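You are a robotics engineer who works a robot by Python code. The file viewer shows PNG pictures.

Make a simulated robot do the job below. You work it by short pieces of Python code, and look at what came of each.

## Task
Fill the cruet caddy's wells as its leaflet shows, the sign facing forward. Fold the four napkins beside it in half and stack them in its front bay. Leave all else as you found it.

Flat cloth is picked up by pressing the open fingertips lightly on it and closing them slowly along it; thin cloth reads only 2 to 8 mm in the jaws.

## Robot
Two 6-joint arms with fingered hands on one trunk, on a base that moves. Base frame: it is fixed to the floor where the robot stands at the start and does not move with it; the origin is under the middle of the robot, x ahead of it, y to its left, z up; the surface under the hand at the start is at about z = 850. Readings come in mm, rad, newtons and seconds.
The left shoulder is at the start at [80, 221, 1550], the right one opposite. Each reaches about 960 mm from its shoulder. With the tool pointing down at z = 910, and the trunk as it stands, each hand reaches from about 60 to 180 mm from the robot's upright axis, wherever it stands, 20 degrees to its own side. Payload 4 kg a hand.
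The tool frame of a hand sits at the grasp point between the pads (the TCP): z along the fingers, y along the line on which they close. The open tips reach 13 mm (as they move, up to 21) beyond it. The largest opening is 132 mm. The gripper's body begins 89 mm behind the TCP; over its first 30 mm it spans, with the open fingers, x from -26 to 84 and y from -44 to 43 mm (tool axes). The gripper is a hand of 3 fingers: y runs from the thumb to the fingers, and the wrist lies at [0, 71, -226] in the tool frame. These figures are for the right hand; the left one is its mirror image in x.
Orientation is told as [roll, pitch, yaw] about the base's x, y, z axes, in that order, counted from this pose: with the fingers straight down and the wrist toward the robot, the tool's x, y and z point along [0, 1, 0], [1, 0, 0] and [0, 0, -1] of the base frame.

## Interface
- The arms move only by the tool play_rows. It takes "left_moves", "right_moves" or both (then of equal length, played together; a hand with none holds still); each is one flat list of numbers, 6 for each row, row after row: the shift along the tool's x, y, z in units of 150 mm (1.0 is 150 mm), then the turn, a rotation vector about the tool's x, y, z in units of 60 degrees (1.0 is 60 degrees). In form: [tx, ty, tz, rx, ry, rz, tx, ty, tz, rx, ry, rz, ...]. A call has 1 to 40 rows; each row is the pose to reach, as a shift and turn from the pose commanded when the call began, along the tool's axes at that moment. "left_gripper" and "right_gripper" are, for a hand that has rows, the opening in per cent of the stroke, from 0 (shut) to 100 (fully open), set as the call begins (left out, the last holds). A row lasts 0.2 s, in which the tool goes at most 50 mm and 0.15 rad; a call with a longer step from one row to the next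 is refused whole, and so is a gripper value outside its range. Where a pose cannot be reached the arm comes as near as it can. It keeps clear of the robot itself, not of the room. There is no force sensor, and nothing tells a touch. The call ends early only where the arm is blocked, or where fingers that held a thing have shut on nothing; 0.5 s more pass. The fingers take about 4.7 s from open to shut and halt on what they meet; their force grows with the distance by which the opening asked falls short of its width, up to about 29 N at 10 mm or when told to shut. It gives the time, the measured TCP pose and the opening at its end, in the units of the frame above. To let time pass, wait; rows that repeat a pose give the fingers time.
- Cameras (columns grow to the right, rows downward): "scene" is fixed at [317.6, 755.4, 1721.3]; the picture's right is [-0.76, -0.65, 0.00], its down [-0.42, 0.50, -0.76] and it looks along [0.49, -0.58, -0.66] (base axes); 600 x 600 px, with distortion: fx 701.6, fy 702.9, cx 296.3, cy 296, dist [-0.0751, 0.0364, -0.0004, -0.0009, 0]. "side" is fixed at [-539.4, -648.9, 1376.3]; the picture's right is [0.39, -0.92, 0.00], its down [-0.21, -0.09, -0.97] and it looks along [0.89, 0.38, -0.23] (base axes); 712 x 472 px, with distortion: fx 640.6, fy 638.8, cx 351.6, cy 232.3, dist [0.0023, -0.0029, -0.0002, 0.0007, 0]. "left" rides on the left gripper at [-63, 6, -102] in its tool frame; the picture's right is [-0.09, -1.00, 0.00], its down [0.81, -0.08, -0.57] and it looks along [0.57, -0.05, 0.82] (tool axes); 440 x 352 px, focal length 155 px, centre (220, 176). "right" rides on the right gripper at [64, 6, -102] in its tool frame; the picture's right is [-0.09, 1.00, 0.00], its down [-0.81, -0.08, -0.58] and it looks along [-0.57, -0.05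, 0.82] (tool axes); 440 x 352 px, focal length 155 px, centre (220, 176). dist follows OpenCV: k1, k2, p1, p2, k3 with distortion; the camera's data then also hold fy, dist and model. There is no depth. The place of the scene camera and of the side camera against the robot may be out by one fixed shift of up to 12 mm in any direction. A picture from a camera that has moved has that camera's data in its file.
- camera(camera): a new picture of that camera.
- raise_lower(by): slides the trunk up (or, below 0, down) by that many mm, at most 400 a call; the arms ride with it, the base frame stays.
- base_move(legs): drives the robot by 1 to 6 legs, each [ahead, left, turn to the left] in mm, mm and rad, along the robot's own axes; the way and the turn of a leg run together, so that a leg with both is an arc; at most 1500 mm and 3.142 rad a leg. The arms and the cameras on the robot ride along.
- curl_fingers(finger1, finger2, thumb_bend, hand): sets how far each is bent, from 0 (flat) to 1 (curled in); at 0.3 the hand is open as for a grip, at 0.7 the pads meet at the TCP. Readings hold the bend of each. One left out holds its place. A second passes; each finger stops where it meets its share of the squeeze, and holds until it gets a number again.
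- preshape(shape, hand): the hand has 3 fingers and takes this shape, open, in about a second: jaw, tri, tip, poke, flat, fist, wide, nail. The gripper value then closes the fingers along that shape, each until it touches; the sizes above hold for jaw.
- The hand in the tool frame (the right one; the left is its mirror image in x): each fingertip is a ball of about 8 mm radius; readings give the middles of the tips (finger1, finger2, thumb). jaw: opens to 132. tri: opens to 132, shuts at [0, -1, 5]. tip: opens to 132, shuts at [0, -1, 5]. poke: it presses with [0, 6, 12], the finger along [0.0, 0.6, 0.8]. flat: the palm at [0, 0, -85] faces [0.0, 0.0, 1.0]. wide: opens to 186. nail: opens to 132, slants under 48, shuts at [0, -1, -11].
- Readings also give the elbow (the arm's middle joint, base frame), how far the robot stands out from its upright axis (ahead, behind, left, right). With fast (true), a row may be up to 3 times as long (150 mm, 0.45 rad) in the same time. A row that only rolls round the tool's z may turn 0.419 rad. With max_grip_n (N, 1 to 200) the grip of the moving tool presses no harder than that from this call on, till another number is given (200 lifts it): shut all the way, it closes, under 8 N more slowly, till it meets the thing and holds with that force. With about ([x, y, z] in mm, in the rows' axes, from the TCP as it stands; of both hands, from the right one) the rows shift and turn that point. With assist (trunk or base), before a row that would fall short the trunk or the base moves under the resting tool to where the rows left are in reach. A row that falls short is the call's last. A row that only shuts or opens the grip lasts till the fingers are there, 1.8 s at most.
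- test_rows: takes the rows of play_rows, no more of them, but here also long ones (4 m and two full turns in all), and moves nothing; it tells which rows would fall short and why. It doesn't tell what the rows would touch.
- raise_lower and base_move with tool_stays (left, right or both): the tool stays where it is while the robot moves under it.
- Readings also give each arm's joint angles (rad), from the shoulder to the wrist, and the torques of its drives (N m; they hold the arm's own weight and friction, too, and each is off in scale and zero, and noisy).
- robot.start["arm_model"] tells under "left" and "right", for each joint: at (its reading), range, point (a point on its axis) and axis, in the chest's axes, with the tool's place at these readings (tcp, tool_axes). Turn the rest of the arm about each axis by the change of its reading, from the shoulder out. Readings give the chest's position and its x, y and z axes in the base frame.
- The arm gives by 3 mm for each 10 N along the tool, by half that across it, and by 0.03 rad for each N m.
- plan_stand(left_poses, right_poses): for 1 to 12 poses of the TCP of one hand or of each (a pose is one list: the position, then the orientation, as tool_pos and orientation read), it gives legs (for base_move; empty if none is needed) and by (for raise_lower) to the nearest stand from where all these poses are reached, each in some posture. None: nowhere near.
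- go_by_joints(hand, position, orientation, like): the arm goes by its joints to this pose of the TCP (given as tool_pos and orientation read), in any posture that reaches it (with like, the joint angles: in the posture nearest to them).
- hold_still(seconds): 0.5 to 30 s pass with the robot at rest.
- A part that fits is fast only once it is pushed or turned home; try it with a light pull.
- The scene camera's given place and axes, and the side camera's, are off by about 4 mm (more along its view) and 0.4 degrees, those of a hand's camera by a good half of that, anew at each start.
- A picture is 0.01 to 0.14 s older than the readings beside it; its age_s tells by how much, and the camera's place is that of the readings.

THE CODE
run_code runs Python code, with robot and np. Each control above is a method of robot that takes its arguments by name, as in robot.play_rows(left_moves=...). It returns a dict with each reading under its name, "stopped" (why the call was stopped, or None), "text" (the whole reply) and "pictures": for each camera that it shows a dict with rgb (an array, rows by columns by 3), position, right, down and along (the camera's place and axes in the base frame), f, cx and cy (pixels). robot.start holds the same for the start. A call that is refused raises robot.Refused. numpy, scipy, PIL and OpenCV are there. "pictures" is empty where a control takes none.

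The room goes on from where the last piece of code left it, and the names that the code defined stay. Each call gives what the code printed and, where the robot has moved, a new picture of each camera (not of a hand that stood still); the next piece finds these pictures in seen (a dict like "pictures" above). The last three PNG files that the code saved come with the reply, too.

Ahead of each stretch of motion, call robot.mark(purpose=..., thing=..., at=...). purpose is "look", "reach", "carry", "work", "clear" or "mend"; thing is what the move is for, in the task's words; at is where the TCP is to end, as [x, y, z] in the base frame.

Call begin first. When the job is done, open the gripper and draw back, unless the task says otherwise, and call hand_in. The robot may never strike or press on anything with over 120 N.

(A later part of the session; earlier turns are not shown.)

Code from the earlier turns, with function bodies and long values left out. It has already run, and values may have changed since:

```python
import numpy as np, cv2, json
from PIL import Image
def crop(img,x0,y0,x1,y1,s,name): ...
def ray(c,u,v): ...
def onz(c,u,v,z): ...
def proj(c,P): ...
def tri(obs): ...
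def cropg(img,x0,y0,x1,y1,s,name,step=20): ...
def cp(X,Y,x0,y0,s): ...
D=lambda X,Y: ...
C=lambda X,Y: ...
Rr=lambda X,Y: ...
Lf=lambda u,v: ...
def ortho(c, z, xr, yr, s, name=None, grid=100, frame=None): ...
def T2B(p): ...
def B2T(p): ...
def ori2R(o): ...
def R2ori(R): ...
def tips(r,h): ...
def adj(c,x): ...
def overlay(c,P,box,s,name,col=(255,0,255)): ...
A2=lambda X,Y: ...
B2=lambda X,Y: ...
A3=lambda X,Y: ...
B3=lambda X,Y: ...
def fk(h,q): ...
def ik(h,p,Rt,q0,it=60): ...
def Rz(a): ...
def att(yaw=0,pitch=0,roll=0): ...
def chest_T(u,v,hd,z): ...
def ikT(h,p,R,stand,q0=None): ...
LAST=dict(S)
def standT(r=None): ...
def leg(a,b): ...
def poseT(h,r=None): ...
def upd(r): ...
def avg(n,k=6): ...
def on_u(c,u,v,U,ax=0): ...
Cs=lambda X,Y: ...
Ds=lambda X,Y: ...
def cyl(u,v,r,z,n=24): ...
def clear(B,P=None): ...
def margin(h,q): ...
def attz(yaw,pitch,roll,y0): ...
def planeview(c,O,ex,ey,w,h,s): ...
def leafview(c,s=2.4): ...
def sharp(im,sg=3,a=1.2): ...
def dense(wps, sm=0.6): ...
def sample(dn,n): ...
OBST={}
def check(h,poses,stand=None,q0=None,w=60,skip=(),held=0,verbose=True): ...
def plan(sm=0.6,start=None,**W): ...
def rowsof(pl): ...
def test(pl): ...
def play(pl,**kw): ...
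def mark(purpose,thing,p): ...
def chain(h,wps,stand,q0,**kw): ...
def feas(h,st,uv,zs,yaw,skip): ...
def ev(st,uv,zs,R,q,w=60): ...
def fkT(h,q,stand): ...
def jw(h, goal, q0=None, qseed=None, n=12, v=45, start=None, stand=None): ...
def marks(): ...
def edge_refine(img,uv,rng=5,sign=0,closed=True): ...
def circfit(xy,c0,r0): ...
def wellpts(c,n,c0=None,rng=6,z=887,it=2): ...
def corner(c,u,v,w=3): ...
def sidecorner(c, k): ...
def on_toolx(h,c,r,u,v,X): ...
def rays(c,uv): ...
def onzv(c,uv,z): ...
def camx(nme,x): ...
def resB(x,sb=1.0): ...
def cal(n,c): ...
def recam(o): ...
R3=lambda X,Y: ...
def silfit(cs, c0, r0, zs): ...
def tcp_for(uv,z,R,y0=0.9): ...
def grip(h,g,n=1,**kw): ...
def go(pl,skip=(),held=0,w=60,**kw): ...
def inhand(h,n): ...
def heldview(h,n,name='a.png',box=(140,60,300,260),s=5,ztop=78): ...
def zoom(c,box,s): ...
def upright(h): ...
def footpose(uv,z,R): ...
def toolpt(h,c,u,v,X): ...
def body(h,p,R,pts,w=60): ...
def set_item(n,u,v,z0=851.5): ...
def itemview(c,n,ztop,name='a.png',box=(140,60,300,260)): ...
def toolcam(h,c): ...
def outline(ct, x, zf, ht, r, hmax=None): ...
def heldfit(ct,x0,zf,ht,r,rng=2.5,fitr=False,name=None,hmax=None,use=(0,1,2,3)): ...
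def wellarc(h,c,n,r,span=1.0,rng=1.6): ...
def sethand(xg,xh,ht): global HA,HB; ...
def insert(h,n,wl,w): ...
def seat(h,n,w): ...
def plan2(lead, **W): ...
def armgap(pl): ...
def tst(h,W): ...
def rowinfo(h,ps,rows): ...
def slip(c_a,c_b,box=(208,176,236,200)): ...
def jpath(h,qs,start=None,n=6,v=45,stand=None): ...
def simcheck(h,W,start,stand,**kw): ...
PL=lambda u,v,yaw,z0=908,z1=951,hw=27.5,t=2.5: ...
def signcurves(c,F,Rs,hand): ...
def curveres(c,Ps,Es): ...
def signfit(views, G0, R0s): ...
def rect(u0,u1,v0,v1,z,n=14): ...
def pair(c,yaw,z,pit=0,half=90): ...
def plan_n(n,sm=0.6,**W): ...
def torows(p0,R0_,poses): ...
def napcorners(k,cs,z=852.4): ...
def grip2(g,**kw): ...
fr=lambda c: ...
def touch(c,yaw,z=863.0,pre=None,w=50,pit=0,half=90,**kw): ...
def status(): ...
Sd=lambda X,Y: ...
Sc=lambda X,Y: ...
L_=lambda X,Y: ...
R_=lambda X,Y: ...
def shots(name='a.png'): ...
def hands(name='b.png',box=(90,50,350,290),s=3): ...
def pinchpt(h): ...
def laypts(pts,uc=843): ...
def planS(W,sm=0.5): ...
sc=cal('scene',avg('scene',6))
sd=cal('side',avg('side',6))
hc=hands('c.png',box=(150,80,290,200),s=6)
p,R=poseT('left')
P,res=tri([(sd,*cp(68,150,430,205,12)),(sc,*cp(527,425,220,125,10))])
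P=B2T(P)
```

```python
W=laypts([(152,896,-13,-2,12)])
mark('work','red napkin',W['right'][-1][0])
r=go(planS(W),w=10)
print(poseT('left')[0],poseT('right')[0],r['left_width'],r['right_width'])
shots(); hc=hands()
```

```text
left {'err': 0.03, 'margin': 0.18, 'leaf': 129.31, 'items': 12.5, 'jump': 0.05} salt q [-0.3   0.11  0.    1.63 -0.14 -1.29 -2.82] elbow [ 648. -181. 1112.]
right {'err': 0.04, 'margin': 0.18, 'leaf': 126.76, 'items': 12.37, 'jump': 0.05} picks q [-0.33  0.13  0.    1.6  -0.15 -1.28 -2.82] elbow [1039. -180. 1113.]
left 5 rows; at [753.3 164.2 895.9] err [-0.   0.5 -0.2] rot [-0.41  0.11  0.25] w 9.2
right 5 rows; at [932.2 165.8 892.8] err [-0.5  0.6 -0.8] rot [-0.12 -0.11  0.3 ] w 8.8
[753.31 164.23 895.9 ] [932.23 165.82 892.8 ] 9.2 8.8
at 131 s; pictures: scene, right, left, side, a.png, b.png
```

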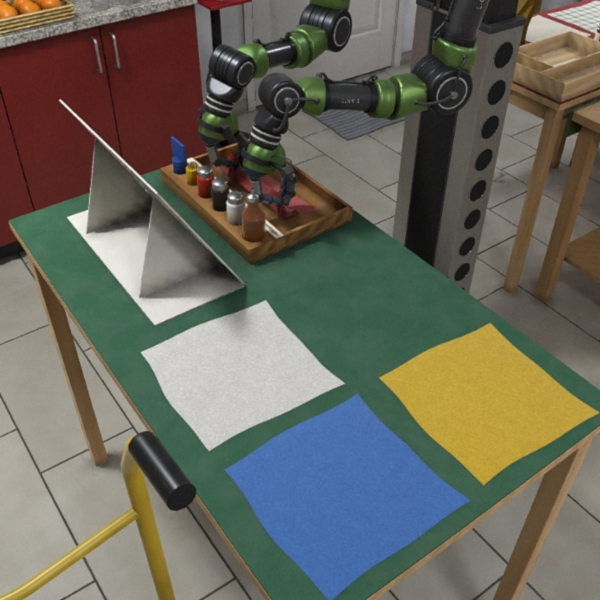

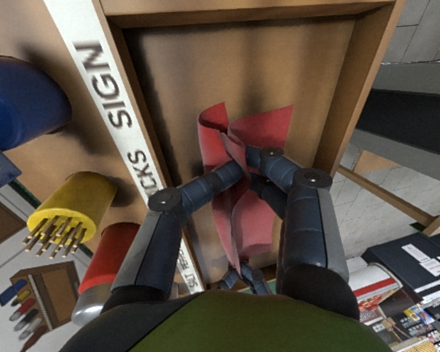

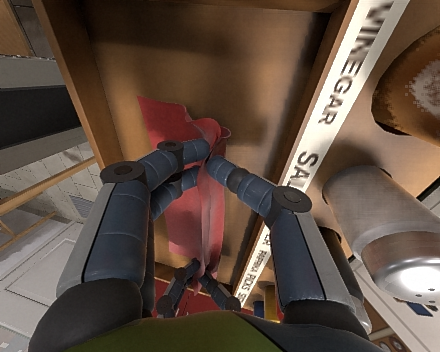

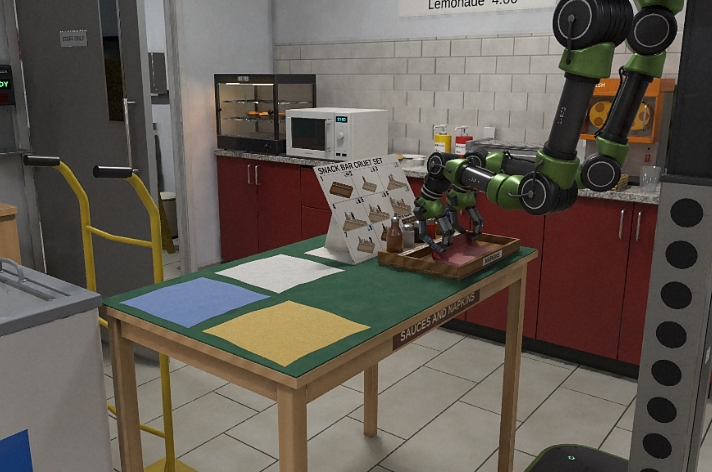

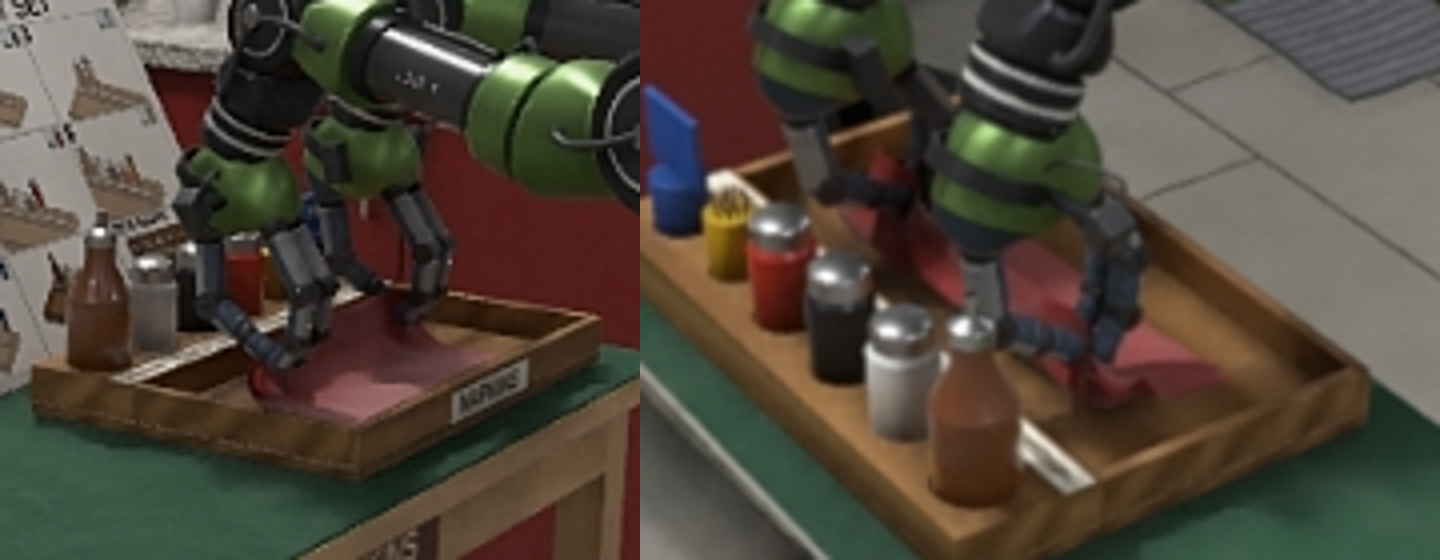

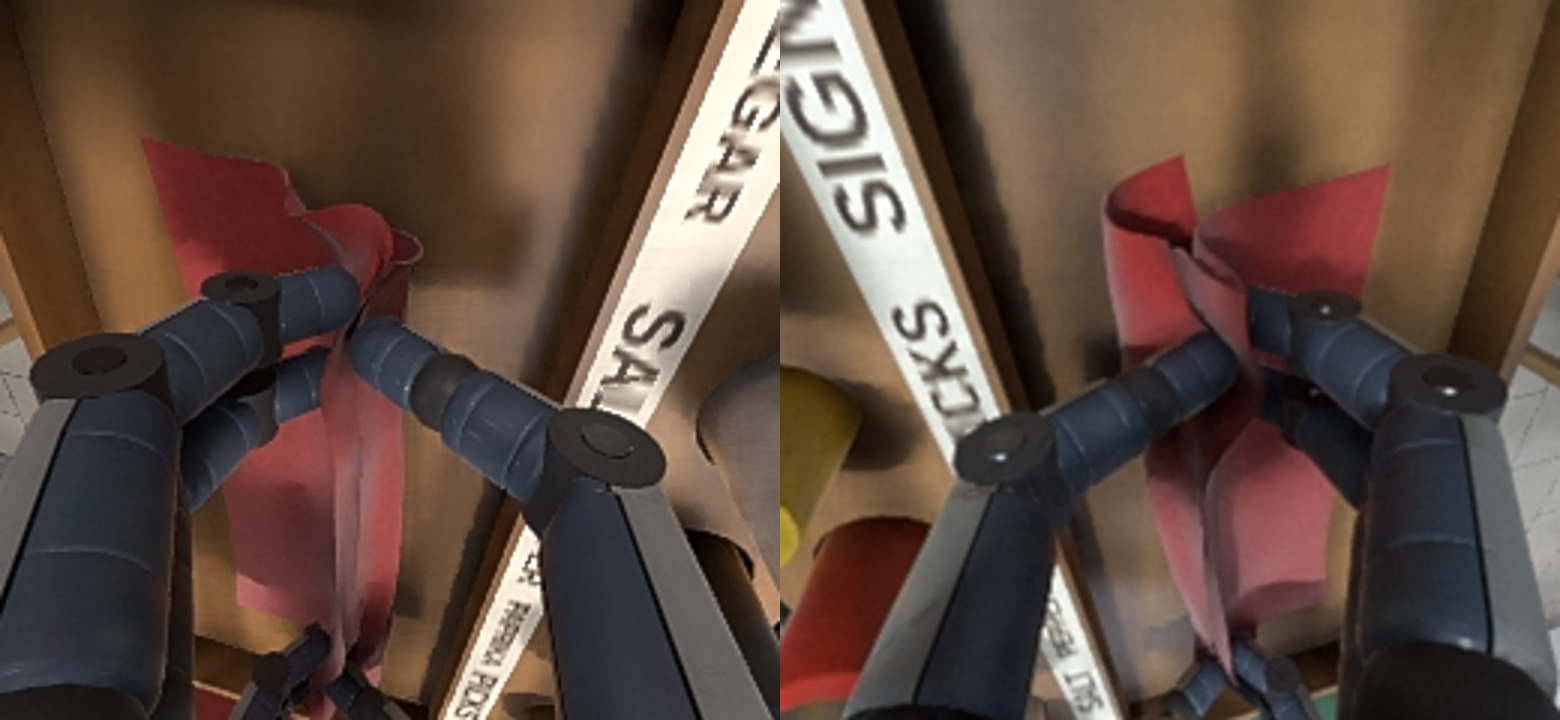

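```python
hc=[cal(h,avg(h,8)) for h in ['left','right']]
def enh(im,g=0.7): return (255*(im/255.)**g).astype(np.uint8)
Image.fromarray(enh(zoom(hc[1],(185,85,305,185),12))).save('a.png')
Image.fromarray(enh(zoom(hc[0],(130,85,250,185),12))).save('b.png')
for nm,X,Y,c,x0 in [('near R corner',1388,165,hc[1],780),('far R corner',1183,155,hc[1],780),('belly',1102,205,hc[1],780),('near L corner',141,137,hc[0],0)]:
    print(nm,onzv(c,np.array([cp(X-x0,Y,90,50,3)]),860))
sd=cal('side',avg('side',8)); sc=cal('scene',avg('scene',8))
Image.fromarray(np.hstack([enh(zoom(sd,(425,215,505,285),11)),enh(zoom(sc,(250,170,330,240),11))])).save('c.png')
```

```text
near R corner [[967.54  83.82]]
far R corner [[978.36 149.33]]
belly [[968.32 173.91]]
near L corner [[720.05  74.27]]
at 131 s; pictures: a.png, b.png, c.png
```

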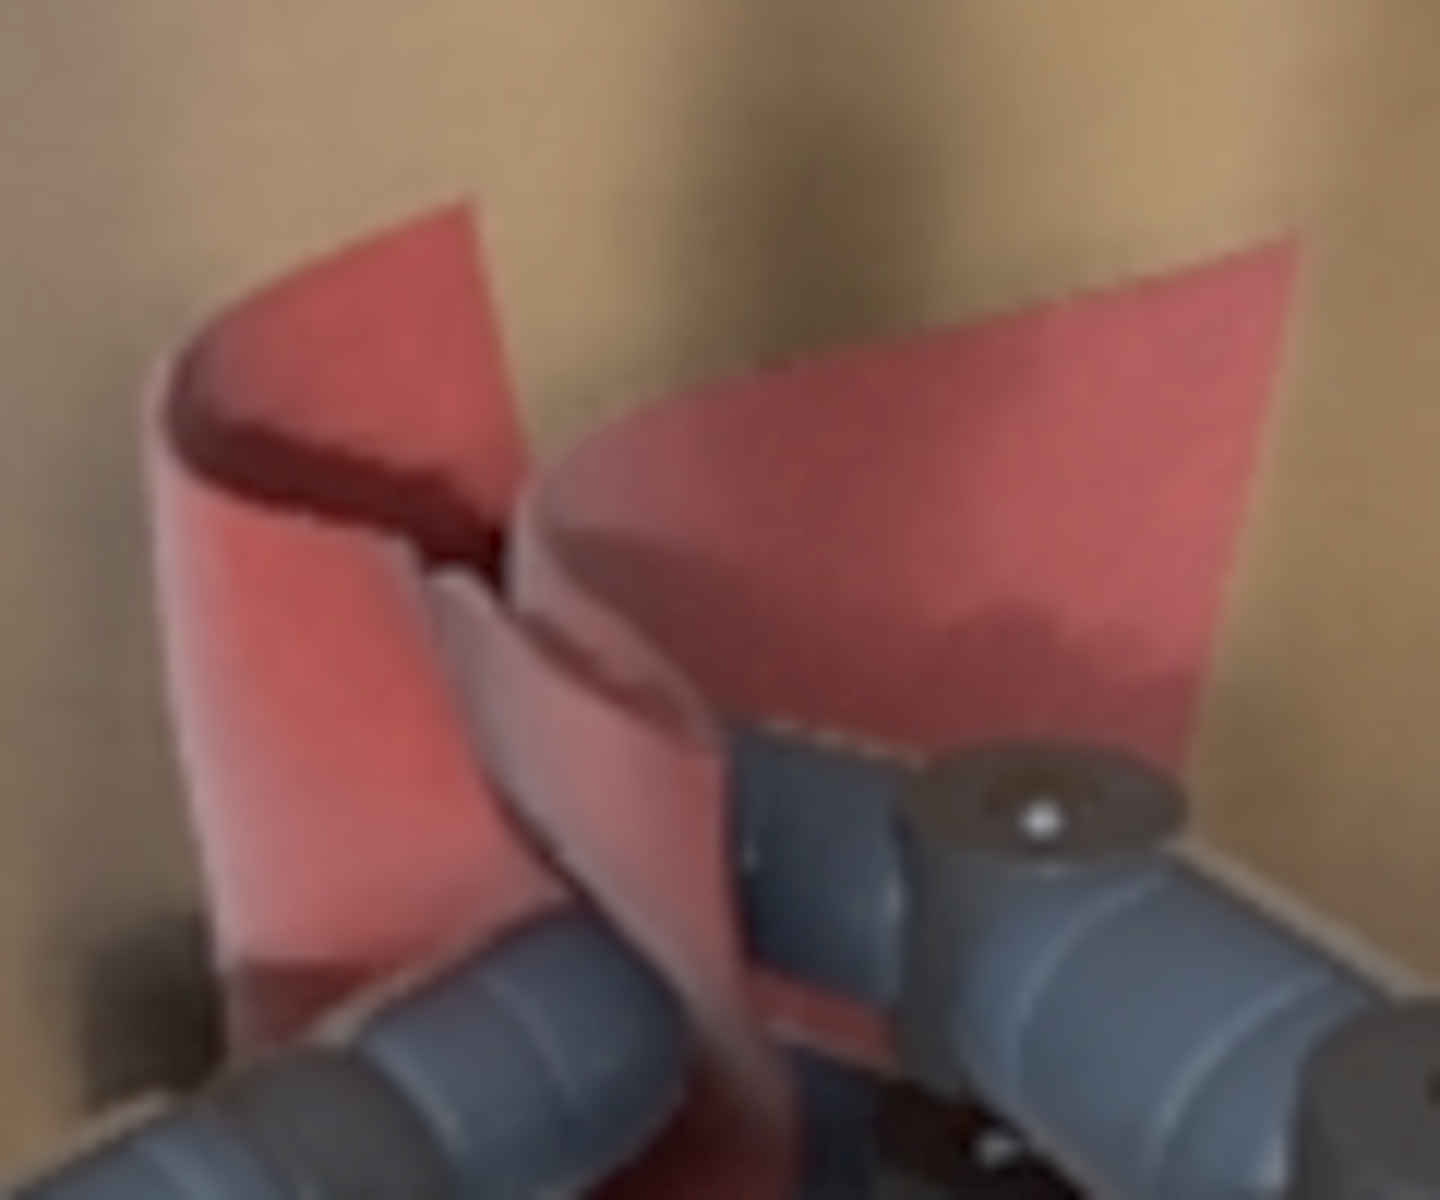

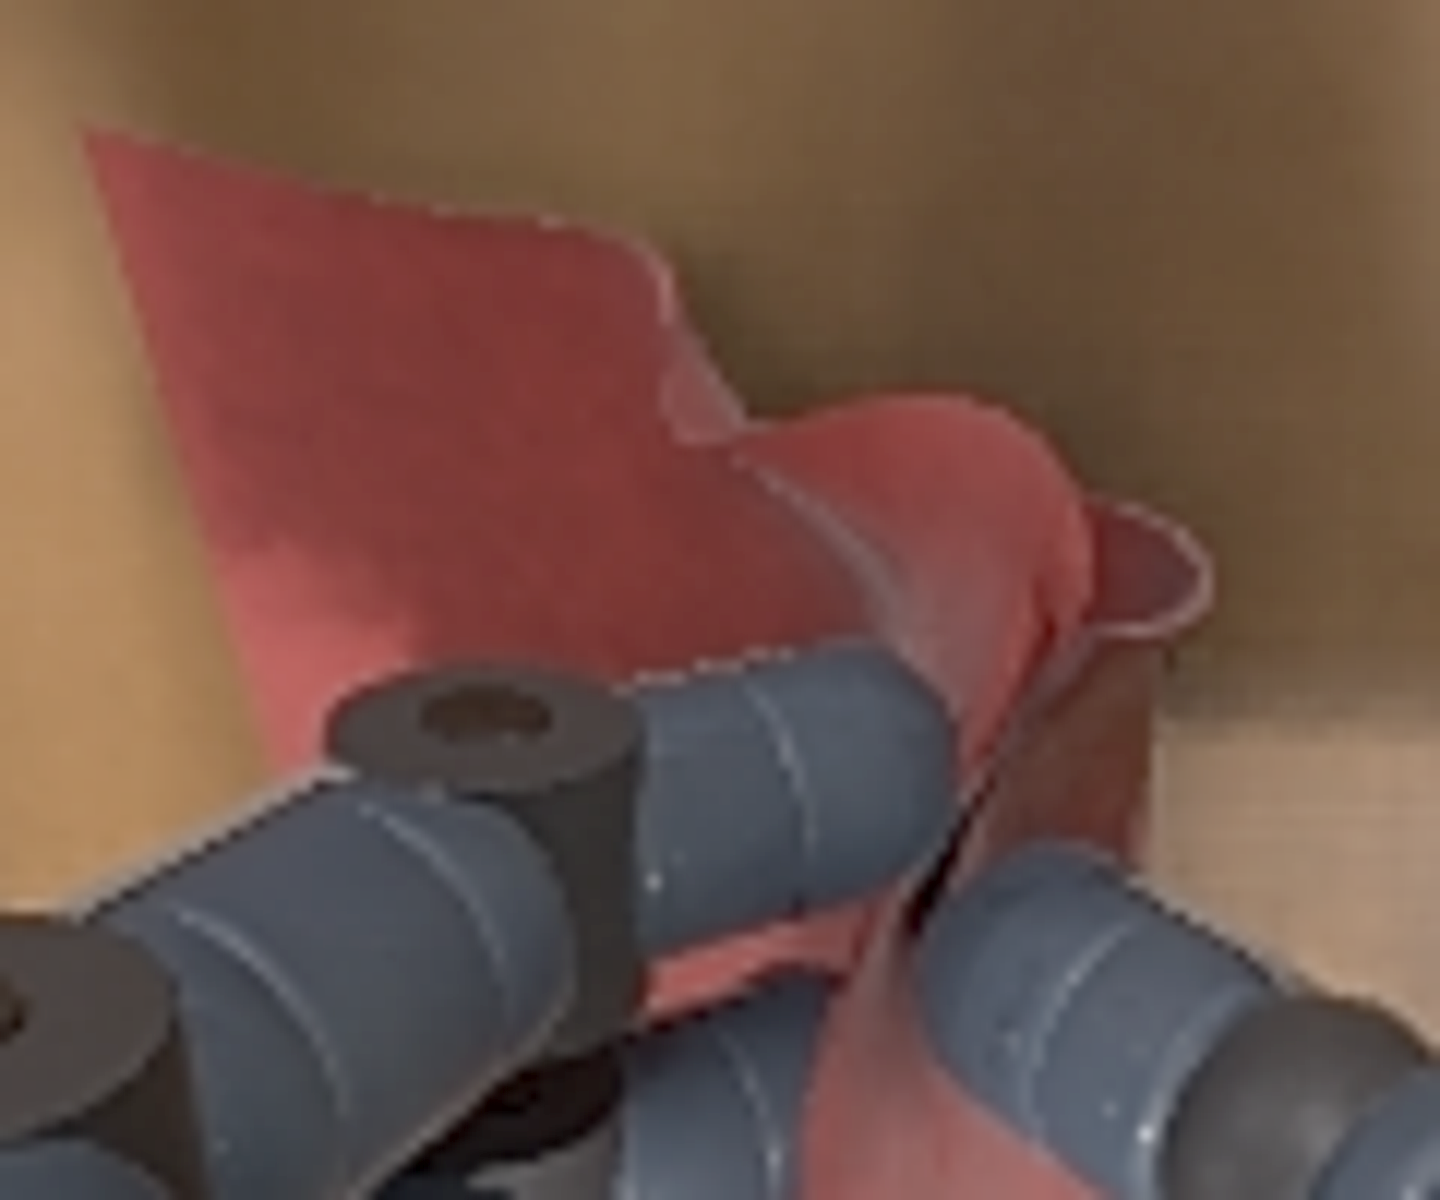

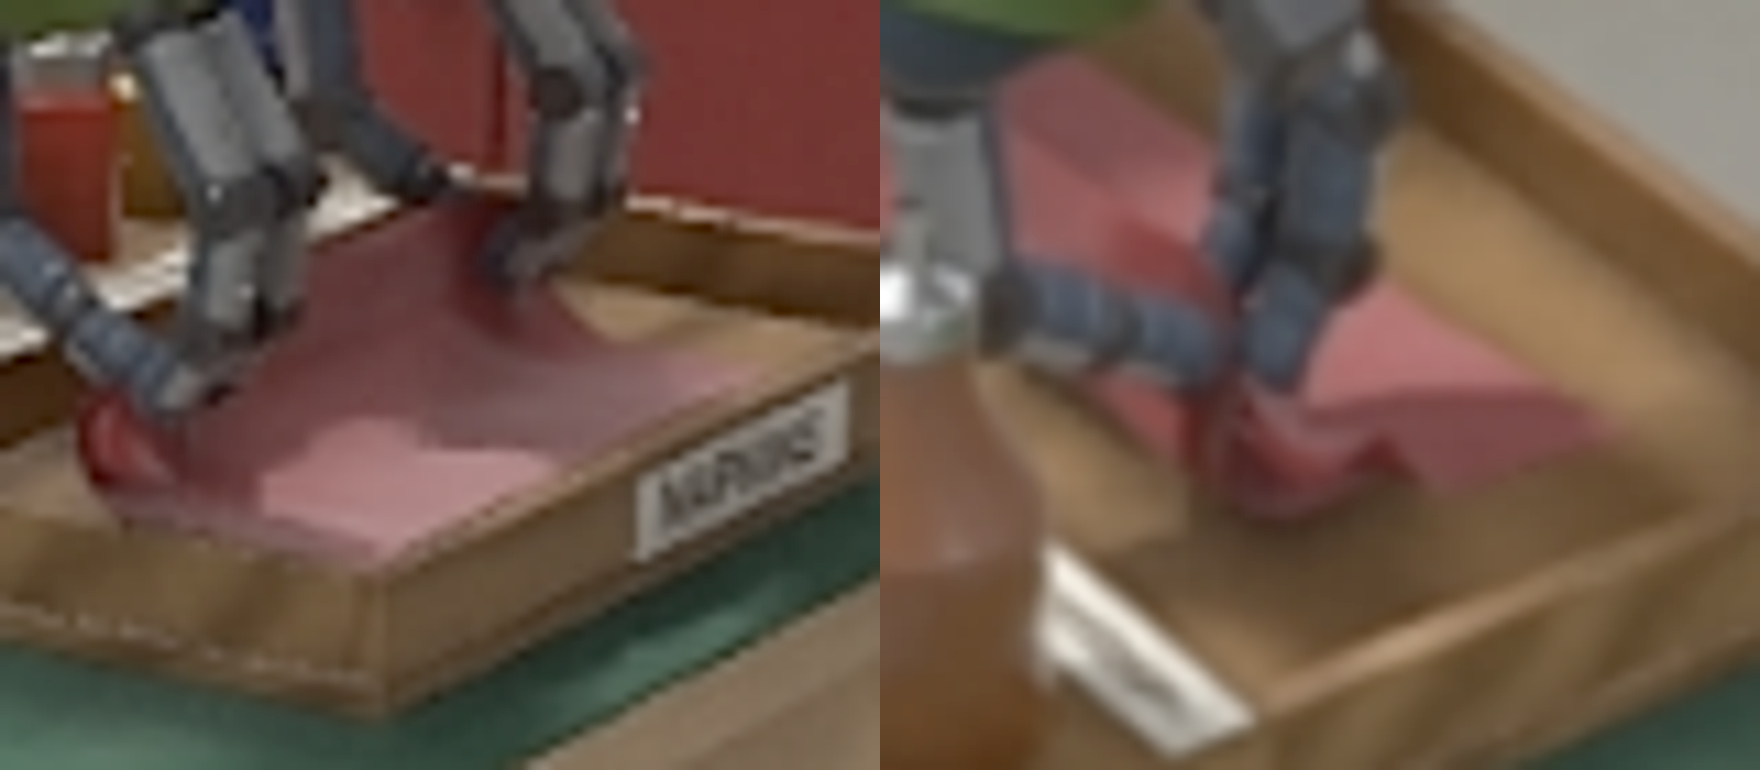

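```python
W=laypts([(122,932,-6,-2,22),(98,982,0,-4,22)])
mark('mend','red napkin',W['right'][-1][0])
r=go(planS(W),w=10)
print(poseT('left')[0],poseT('right')[0],r['left_width'],r['right_width'])
shots(); hc=hands()
```

```text
left {'err': 0.0, 'margin': 0.19, 'leaf': 135.21, 'items': 16.72, 'jump': 0.1} salt q [-0.4  -0.11  0.    2.1  -0.27 -1.35 -2.76] elbow [ 622. -259. 1103.]
right {'err': 0.0, 'margin': 0.19, 'leaf': 132.85, 'items': 17.5, 'jump': 0.1} picks q [-0.43 -0.1   0.    2.09 -0.27 -1.35 -2.75] elbow [1065. -261. 1103.]
left 7 rows; at [752.9 110.7 983.9] err [-0.5 -0.8 -0.4] rot [ 0.29  0.11 -0.13] w 9.2
right 7 rows; at [933.1 109.2 984. ] err [ 0.5 -0.2  1. ] rot [ 0.23  0.29 -0.01] w 8.8
[752.91 110.65 983.9 ] [933.12 109.16 984.  ] 9.2 8.8
at 134 s; pictures: scene, right, left, side, a.png, b.png
```

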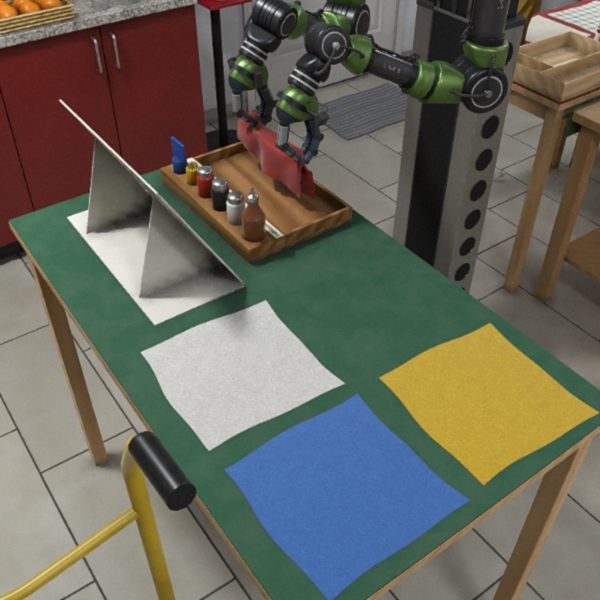

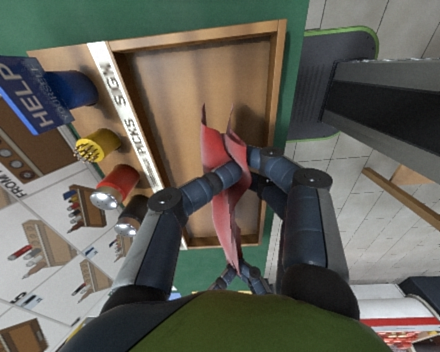

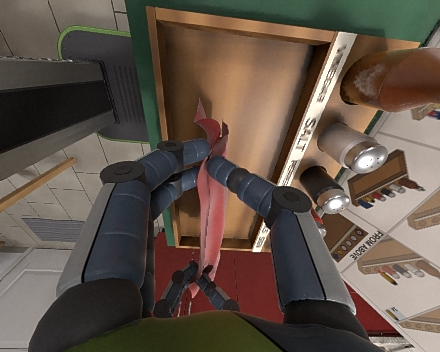

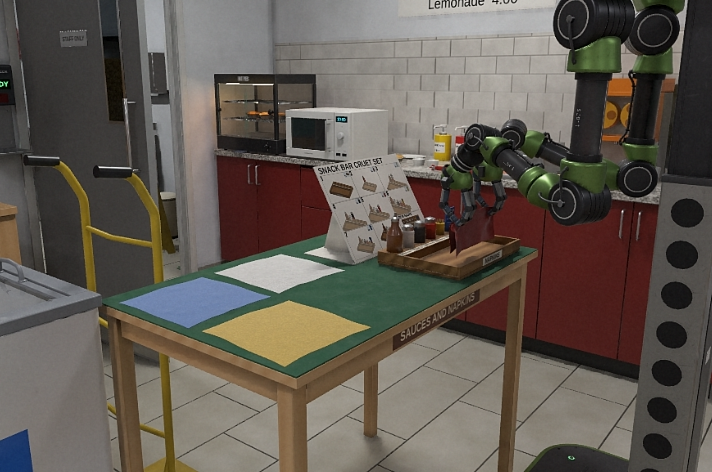

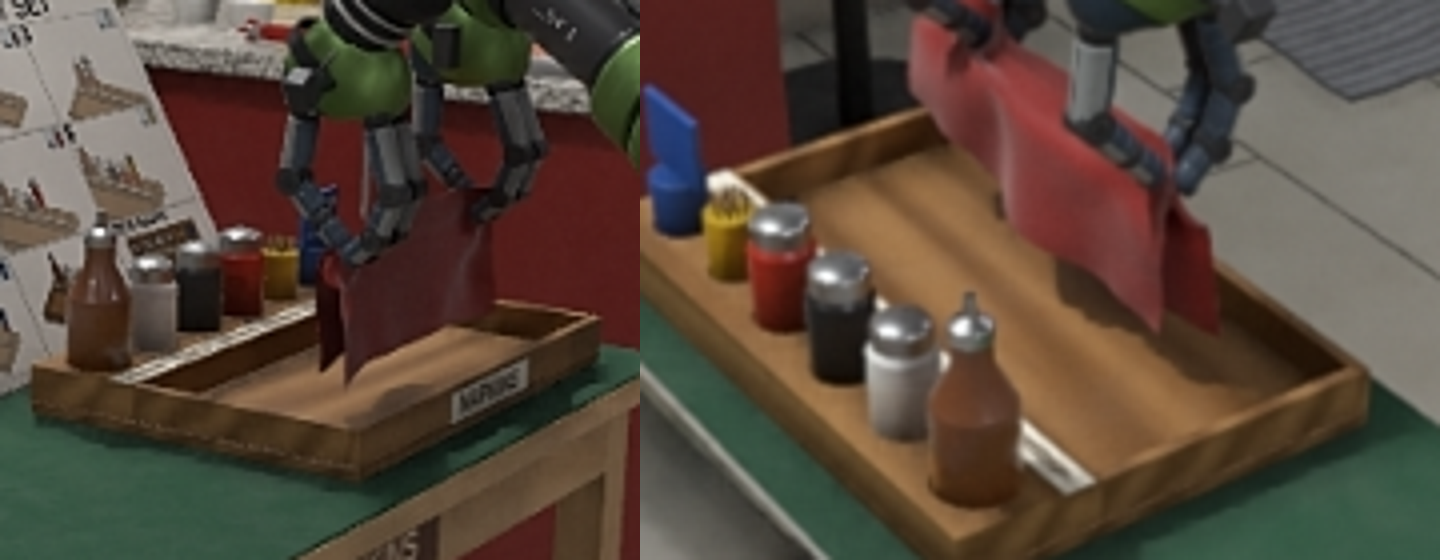

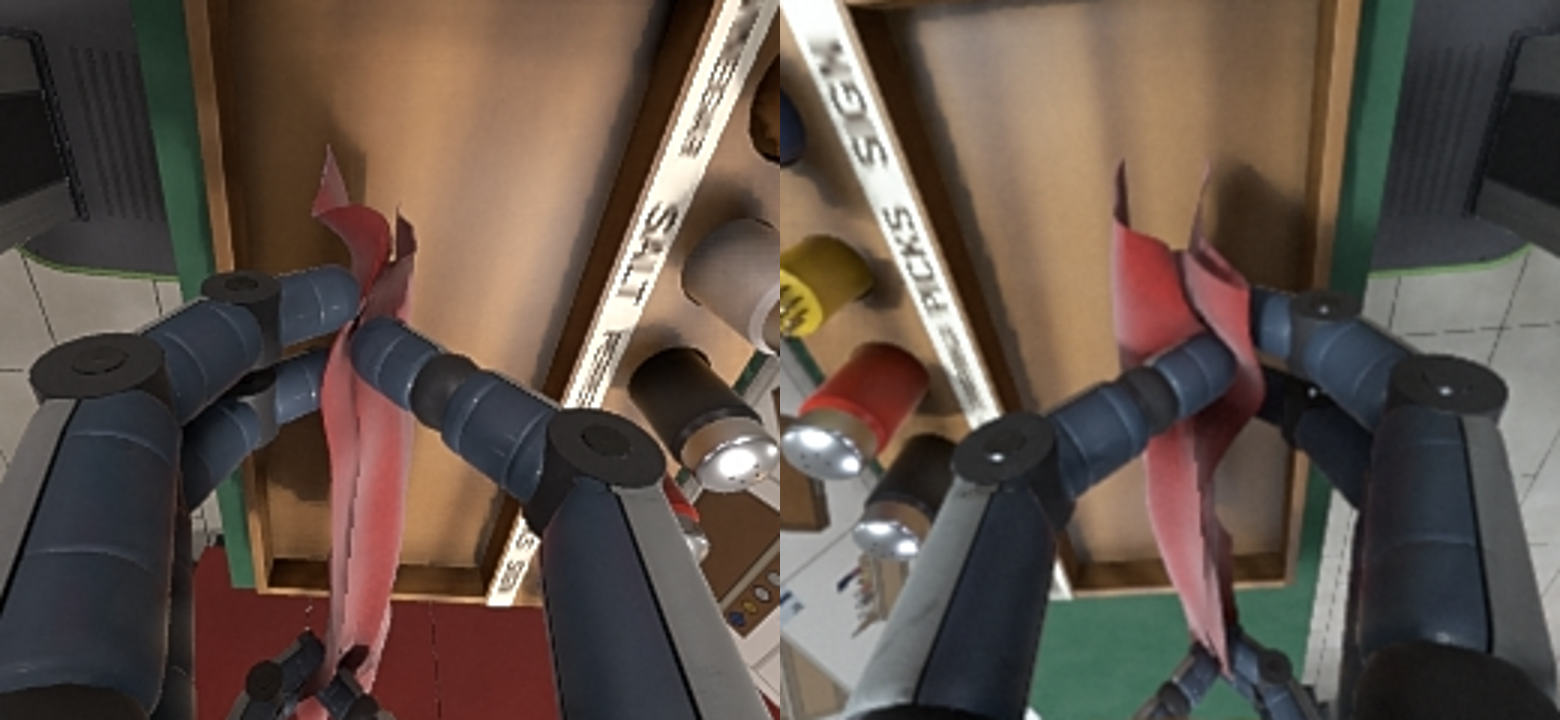

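```python
sd=cal('side',avg('side',8)); sc=cal('scene',avg('scene',8))
H=lambda i,X,Y:(hc[i],*cp(X-780*i,Y,90,50,3))
SC=lambda X,Y:(sc,*cp(X-640,Y,170,115,4)); SD=lambda X,Y:(sd,*cp(X,Y,370,160,4))
for nm,o in [('nearL',[H(0,329,145),SC(1220,337),SD(346,387)]),('farL',[H(0,399,208),SC(1160,333),SD(321,373)]),('farR',[H(1,1122,160),SC(910,90)]),('nearR',[H(1,1207,162),SD(497,305)])]:
    P,res=tri(o); print(nm,B2T(P).round(1),res)
Image.fromarray(enh(zoom(sc,(225,100,330,205),11))).save('a.png')
Image.fromarray(enh(zoom(sd,(430,190,515,270),13))).save('b.png')
```

```text
nearL [721.3  84.7 892. ] [0.3, 2.1, 1.9]
farL [739.8 112.6 894.1] [1.6, 1.8, 0.8]
farR [976.8 118.5 935.3] [0.5, 0.5]
nearR [967.5  91.3 901. ] [0.2, 0.2]
at 134 s; pictures: a.png, b.png
```

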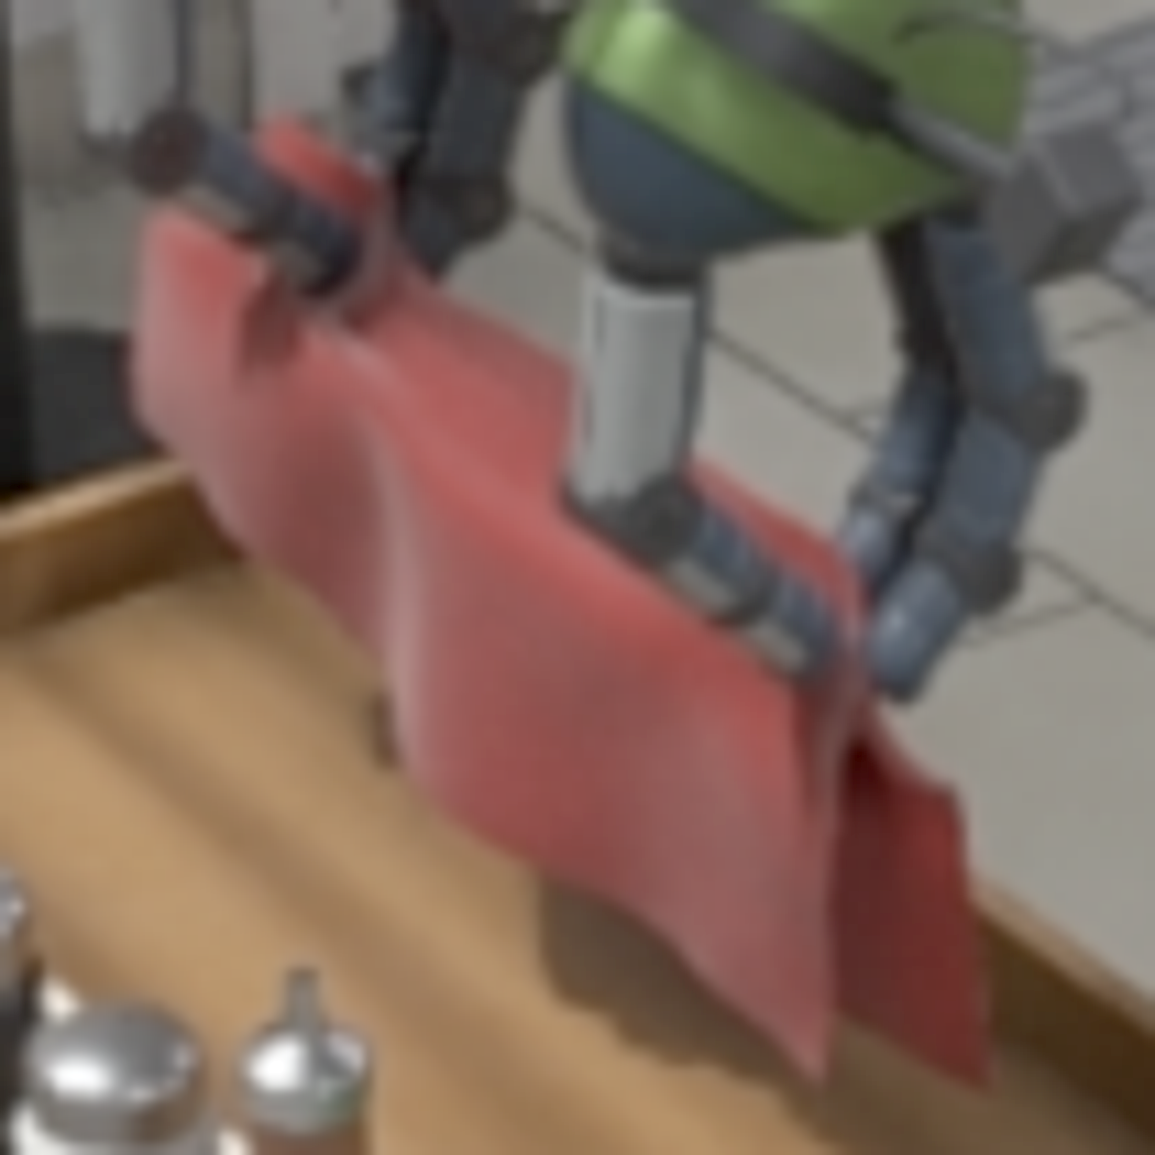

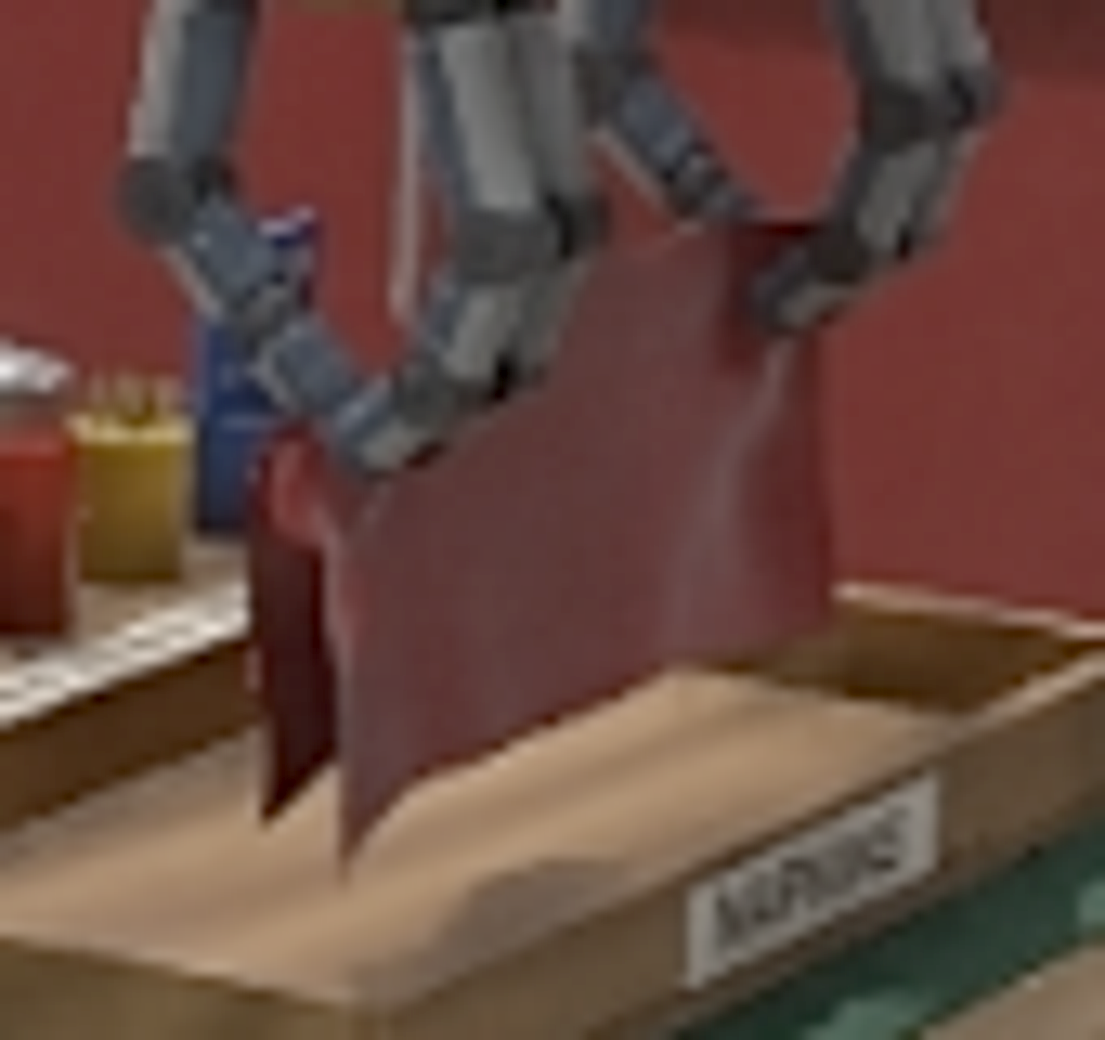

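```python
W=laypts([(90,957,0,-2,22),(101,938,-3,-2,14),(124,914,-8,-2,14),(149,892,-12,-2,14)])
mark('mend','red napkin',W['right'][-1][0])
r=go(planS(W),w=10)
print(poseT('left')[0],poseT('right')[0],r['left_width'],r['right_width'])
shots(); hc=hands()
```

```text
left {'err': 0.05, 'margin': 0.19, 'leaf': 130.99, 'items': 16.34, 'jump': 0.06} salt q [-0.31  0.09  0.    1.64 -0.15 -1.27 -2.81] elbow [ 646. -188. 1110.]
right {'err': 0.0, 'margin': 0.19, 'leaf': 128.49, 'items': 15.64, 'jump': 0.06} picks q [-0.33  0.11  0.    1.61 -0.15 -1.26 -2.81] elbow [1041. -186. 1112.]
left 10 rows; at [753.8 160.8 893. ] err [0.5 0.1 0.7] rot [ 0.08 -0.22 -0.08] w 9.2
right 10 rows; at [933.4 161.3 889.1] err [ 0.7 -1.  -0.7] rot [-0.09 -0.28 -0.07] w 8.8
[753.77 160.84 893.  ] [933.39 161.26 889.1 ] 9.2 8.8
at 137 s; pictures: scene, right, left, side, a.png, b.png
```

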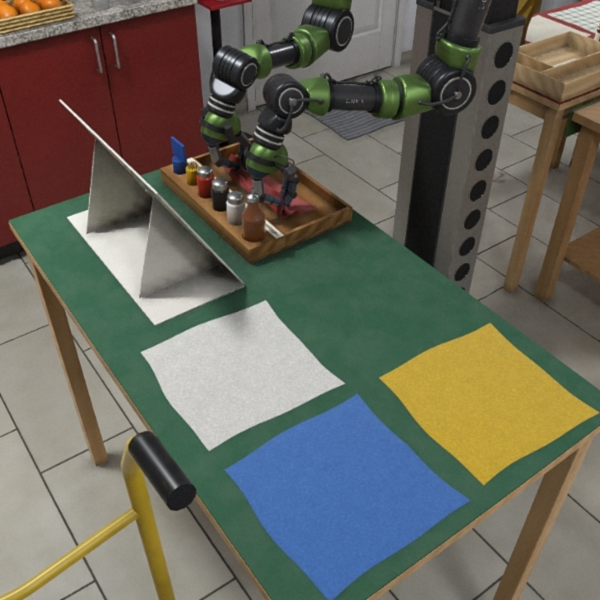

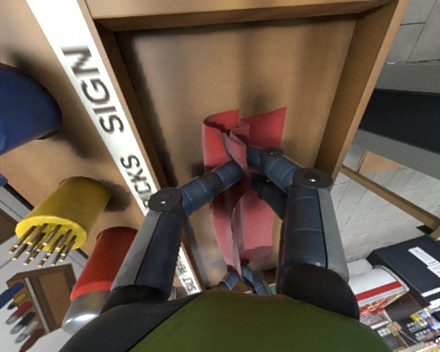

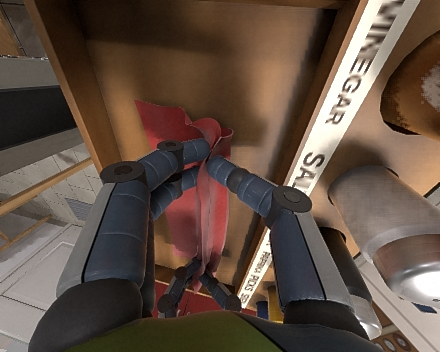

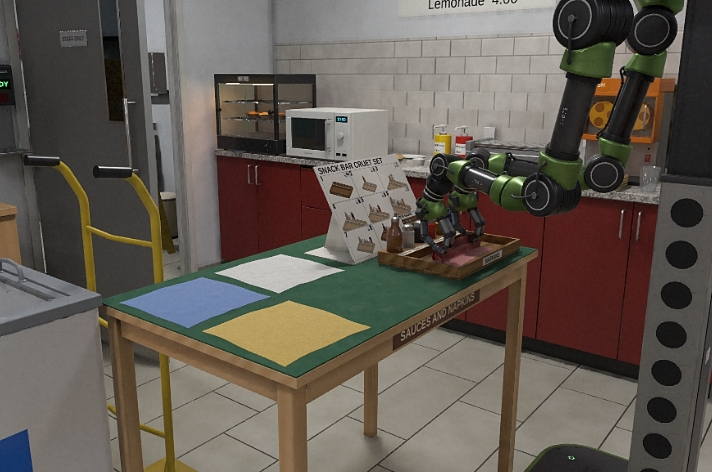

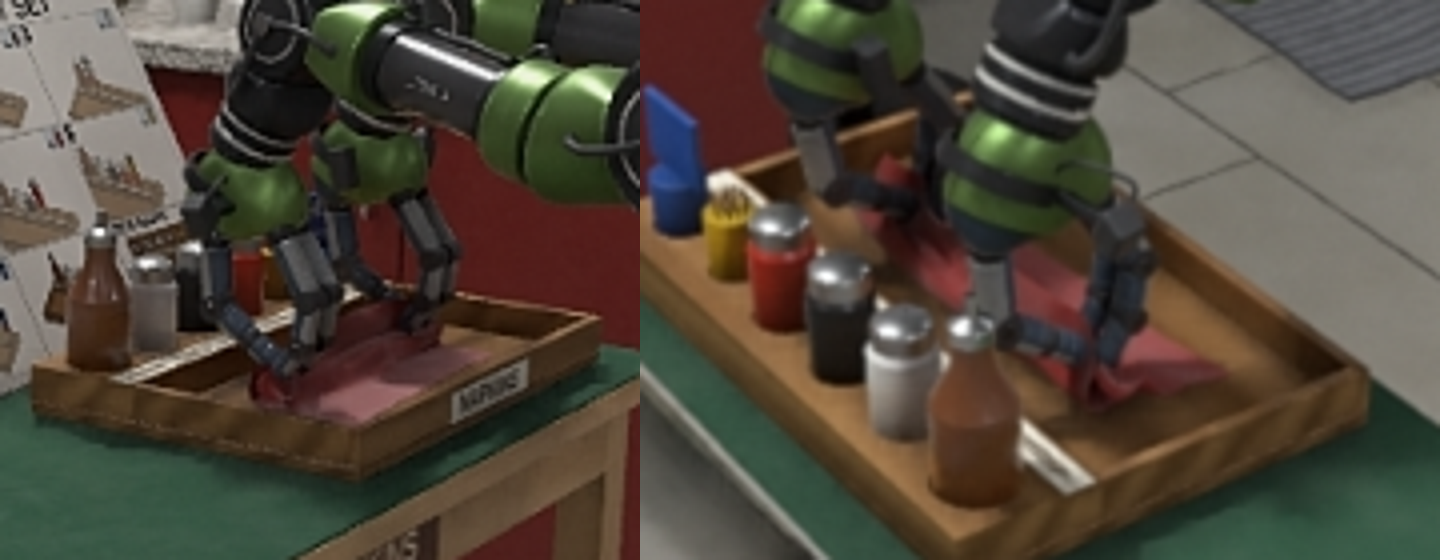

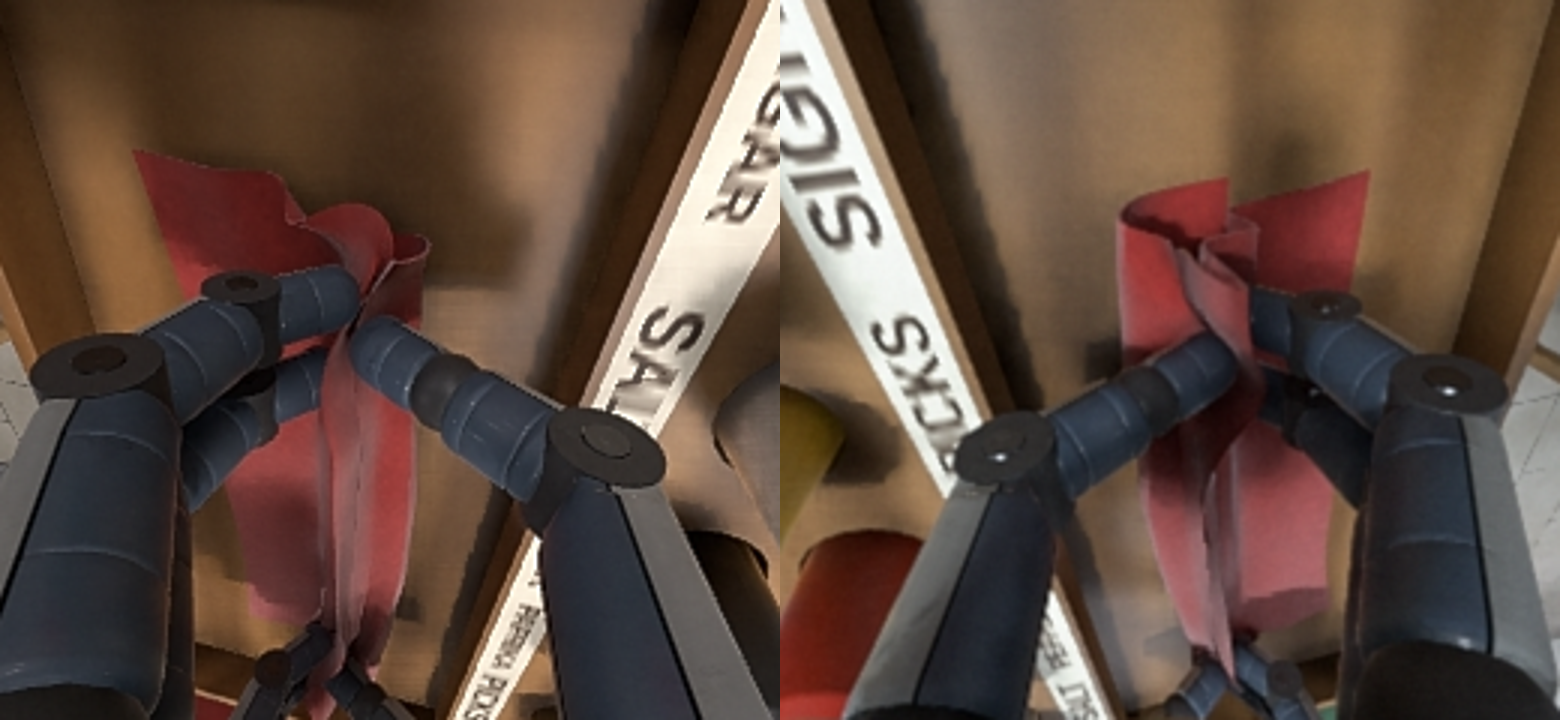

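```python
for h in ['left','right']: check(h,[poseT(h)],w=32)
mark('mend','red napkin',poseT('right')[0])
r=grip2(24)
shots(); hc=hands()
```

```text
left {'err': 0.01, 'margin': 0.19, 'leaf': 127.72, 'items': 12.6, 'jump': 0.01} salt q [-0.31  0.09  0.    1.64 -0.15 -1.27 -2.81] elbow [ 646. -188. 1110.]
right {'err': 0.01, 'margin': 0.19, 'leaf': 125.24, 'items': 12.74, 'jump': 0.01} picks q [-0.33  0.11  0.    1.61 -0.16 -1.26 -2.81] elbow [1041. -187. 1112.]
left width 31.5 [[-11.8, 22.9, 5.1], [11.1, 22.2, 4.9], [0.8, -25.4, 3.3]] [0.61, 0.61, 0.6] [753.2 161.  892.7]
right width 30.6 [[12.0, 23.4, 5.1], [-11.8, 23.3, 5.8], [0.1, -25.8, 3.5]] [0.6, 0.61, 0.61] [933.  161.8 889.3]
at 138 s; pictures: scene, right, left, side, a.png, b.png
```

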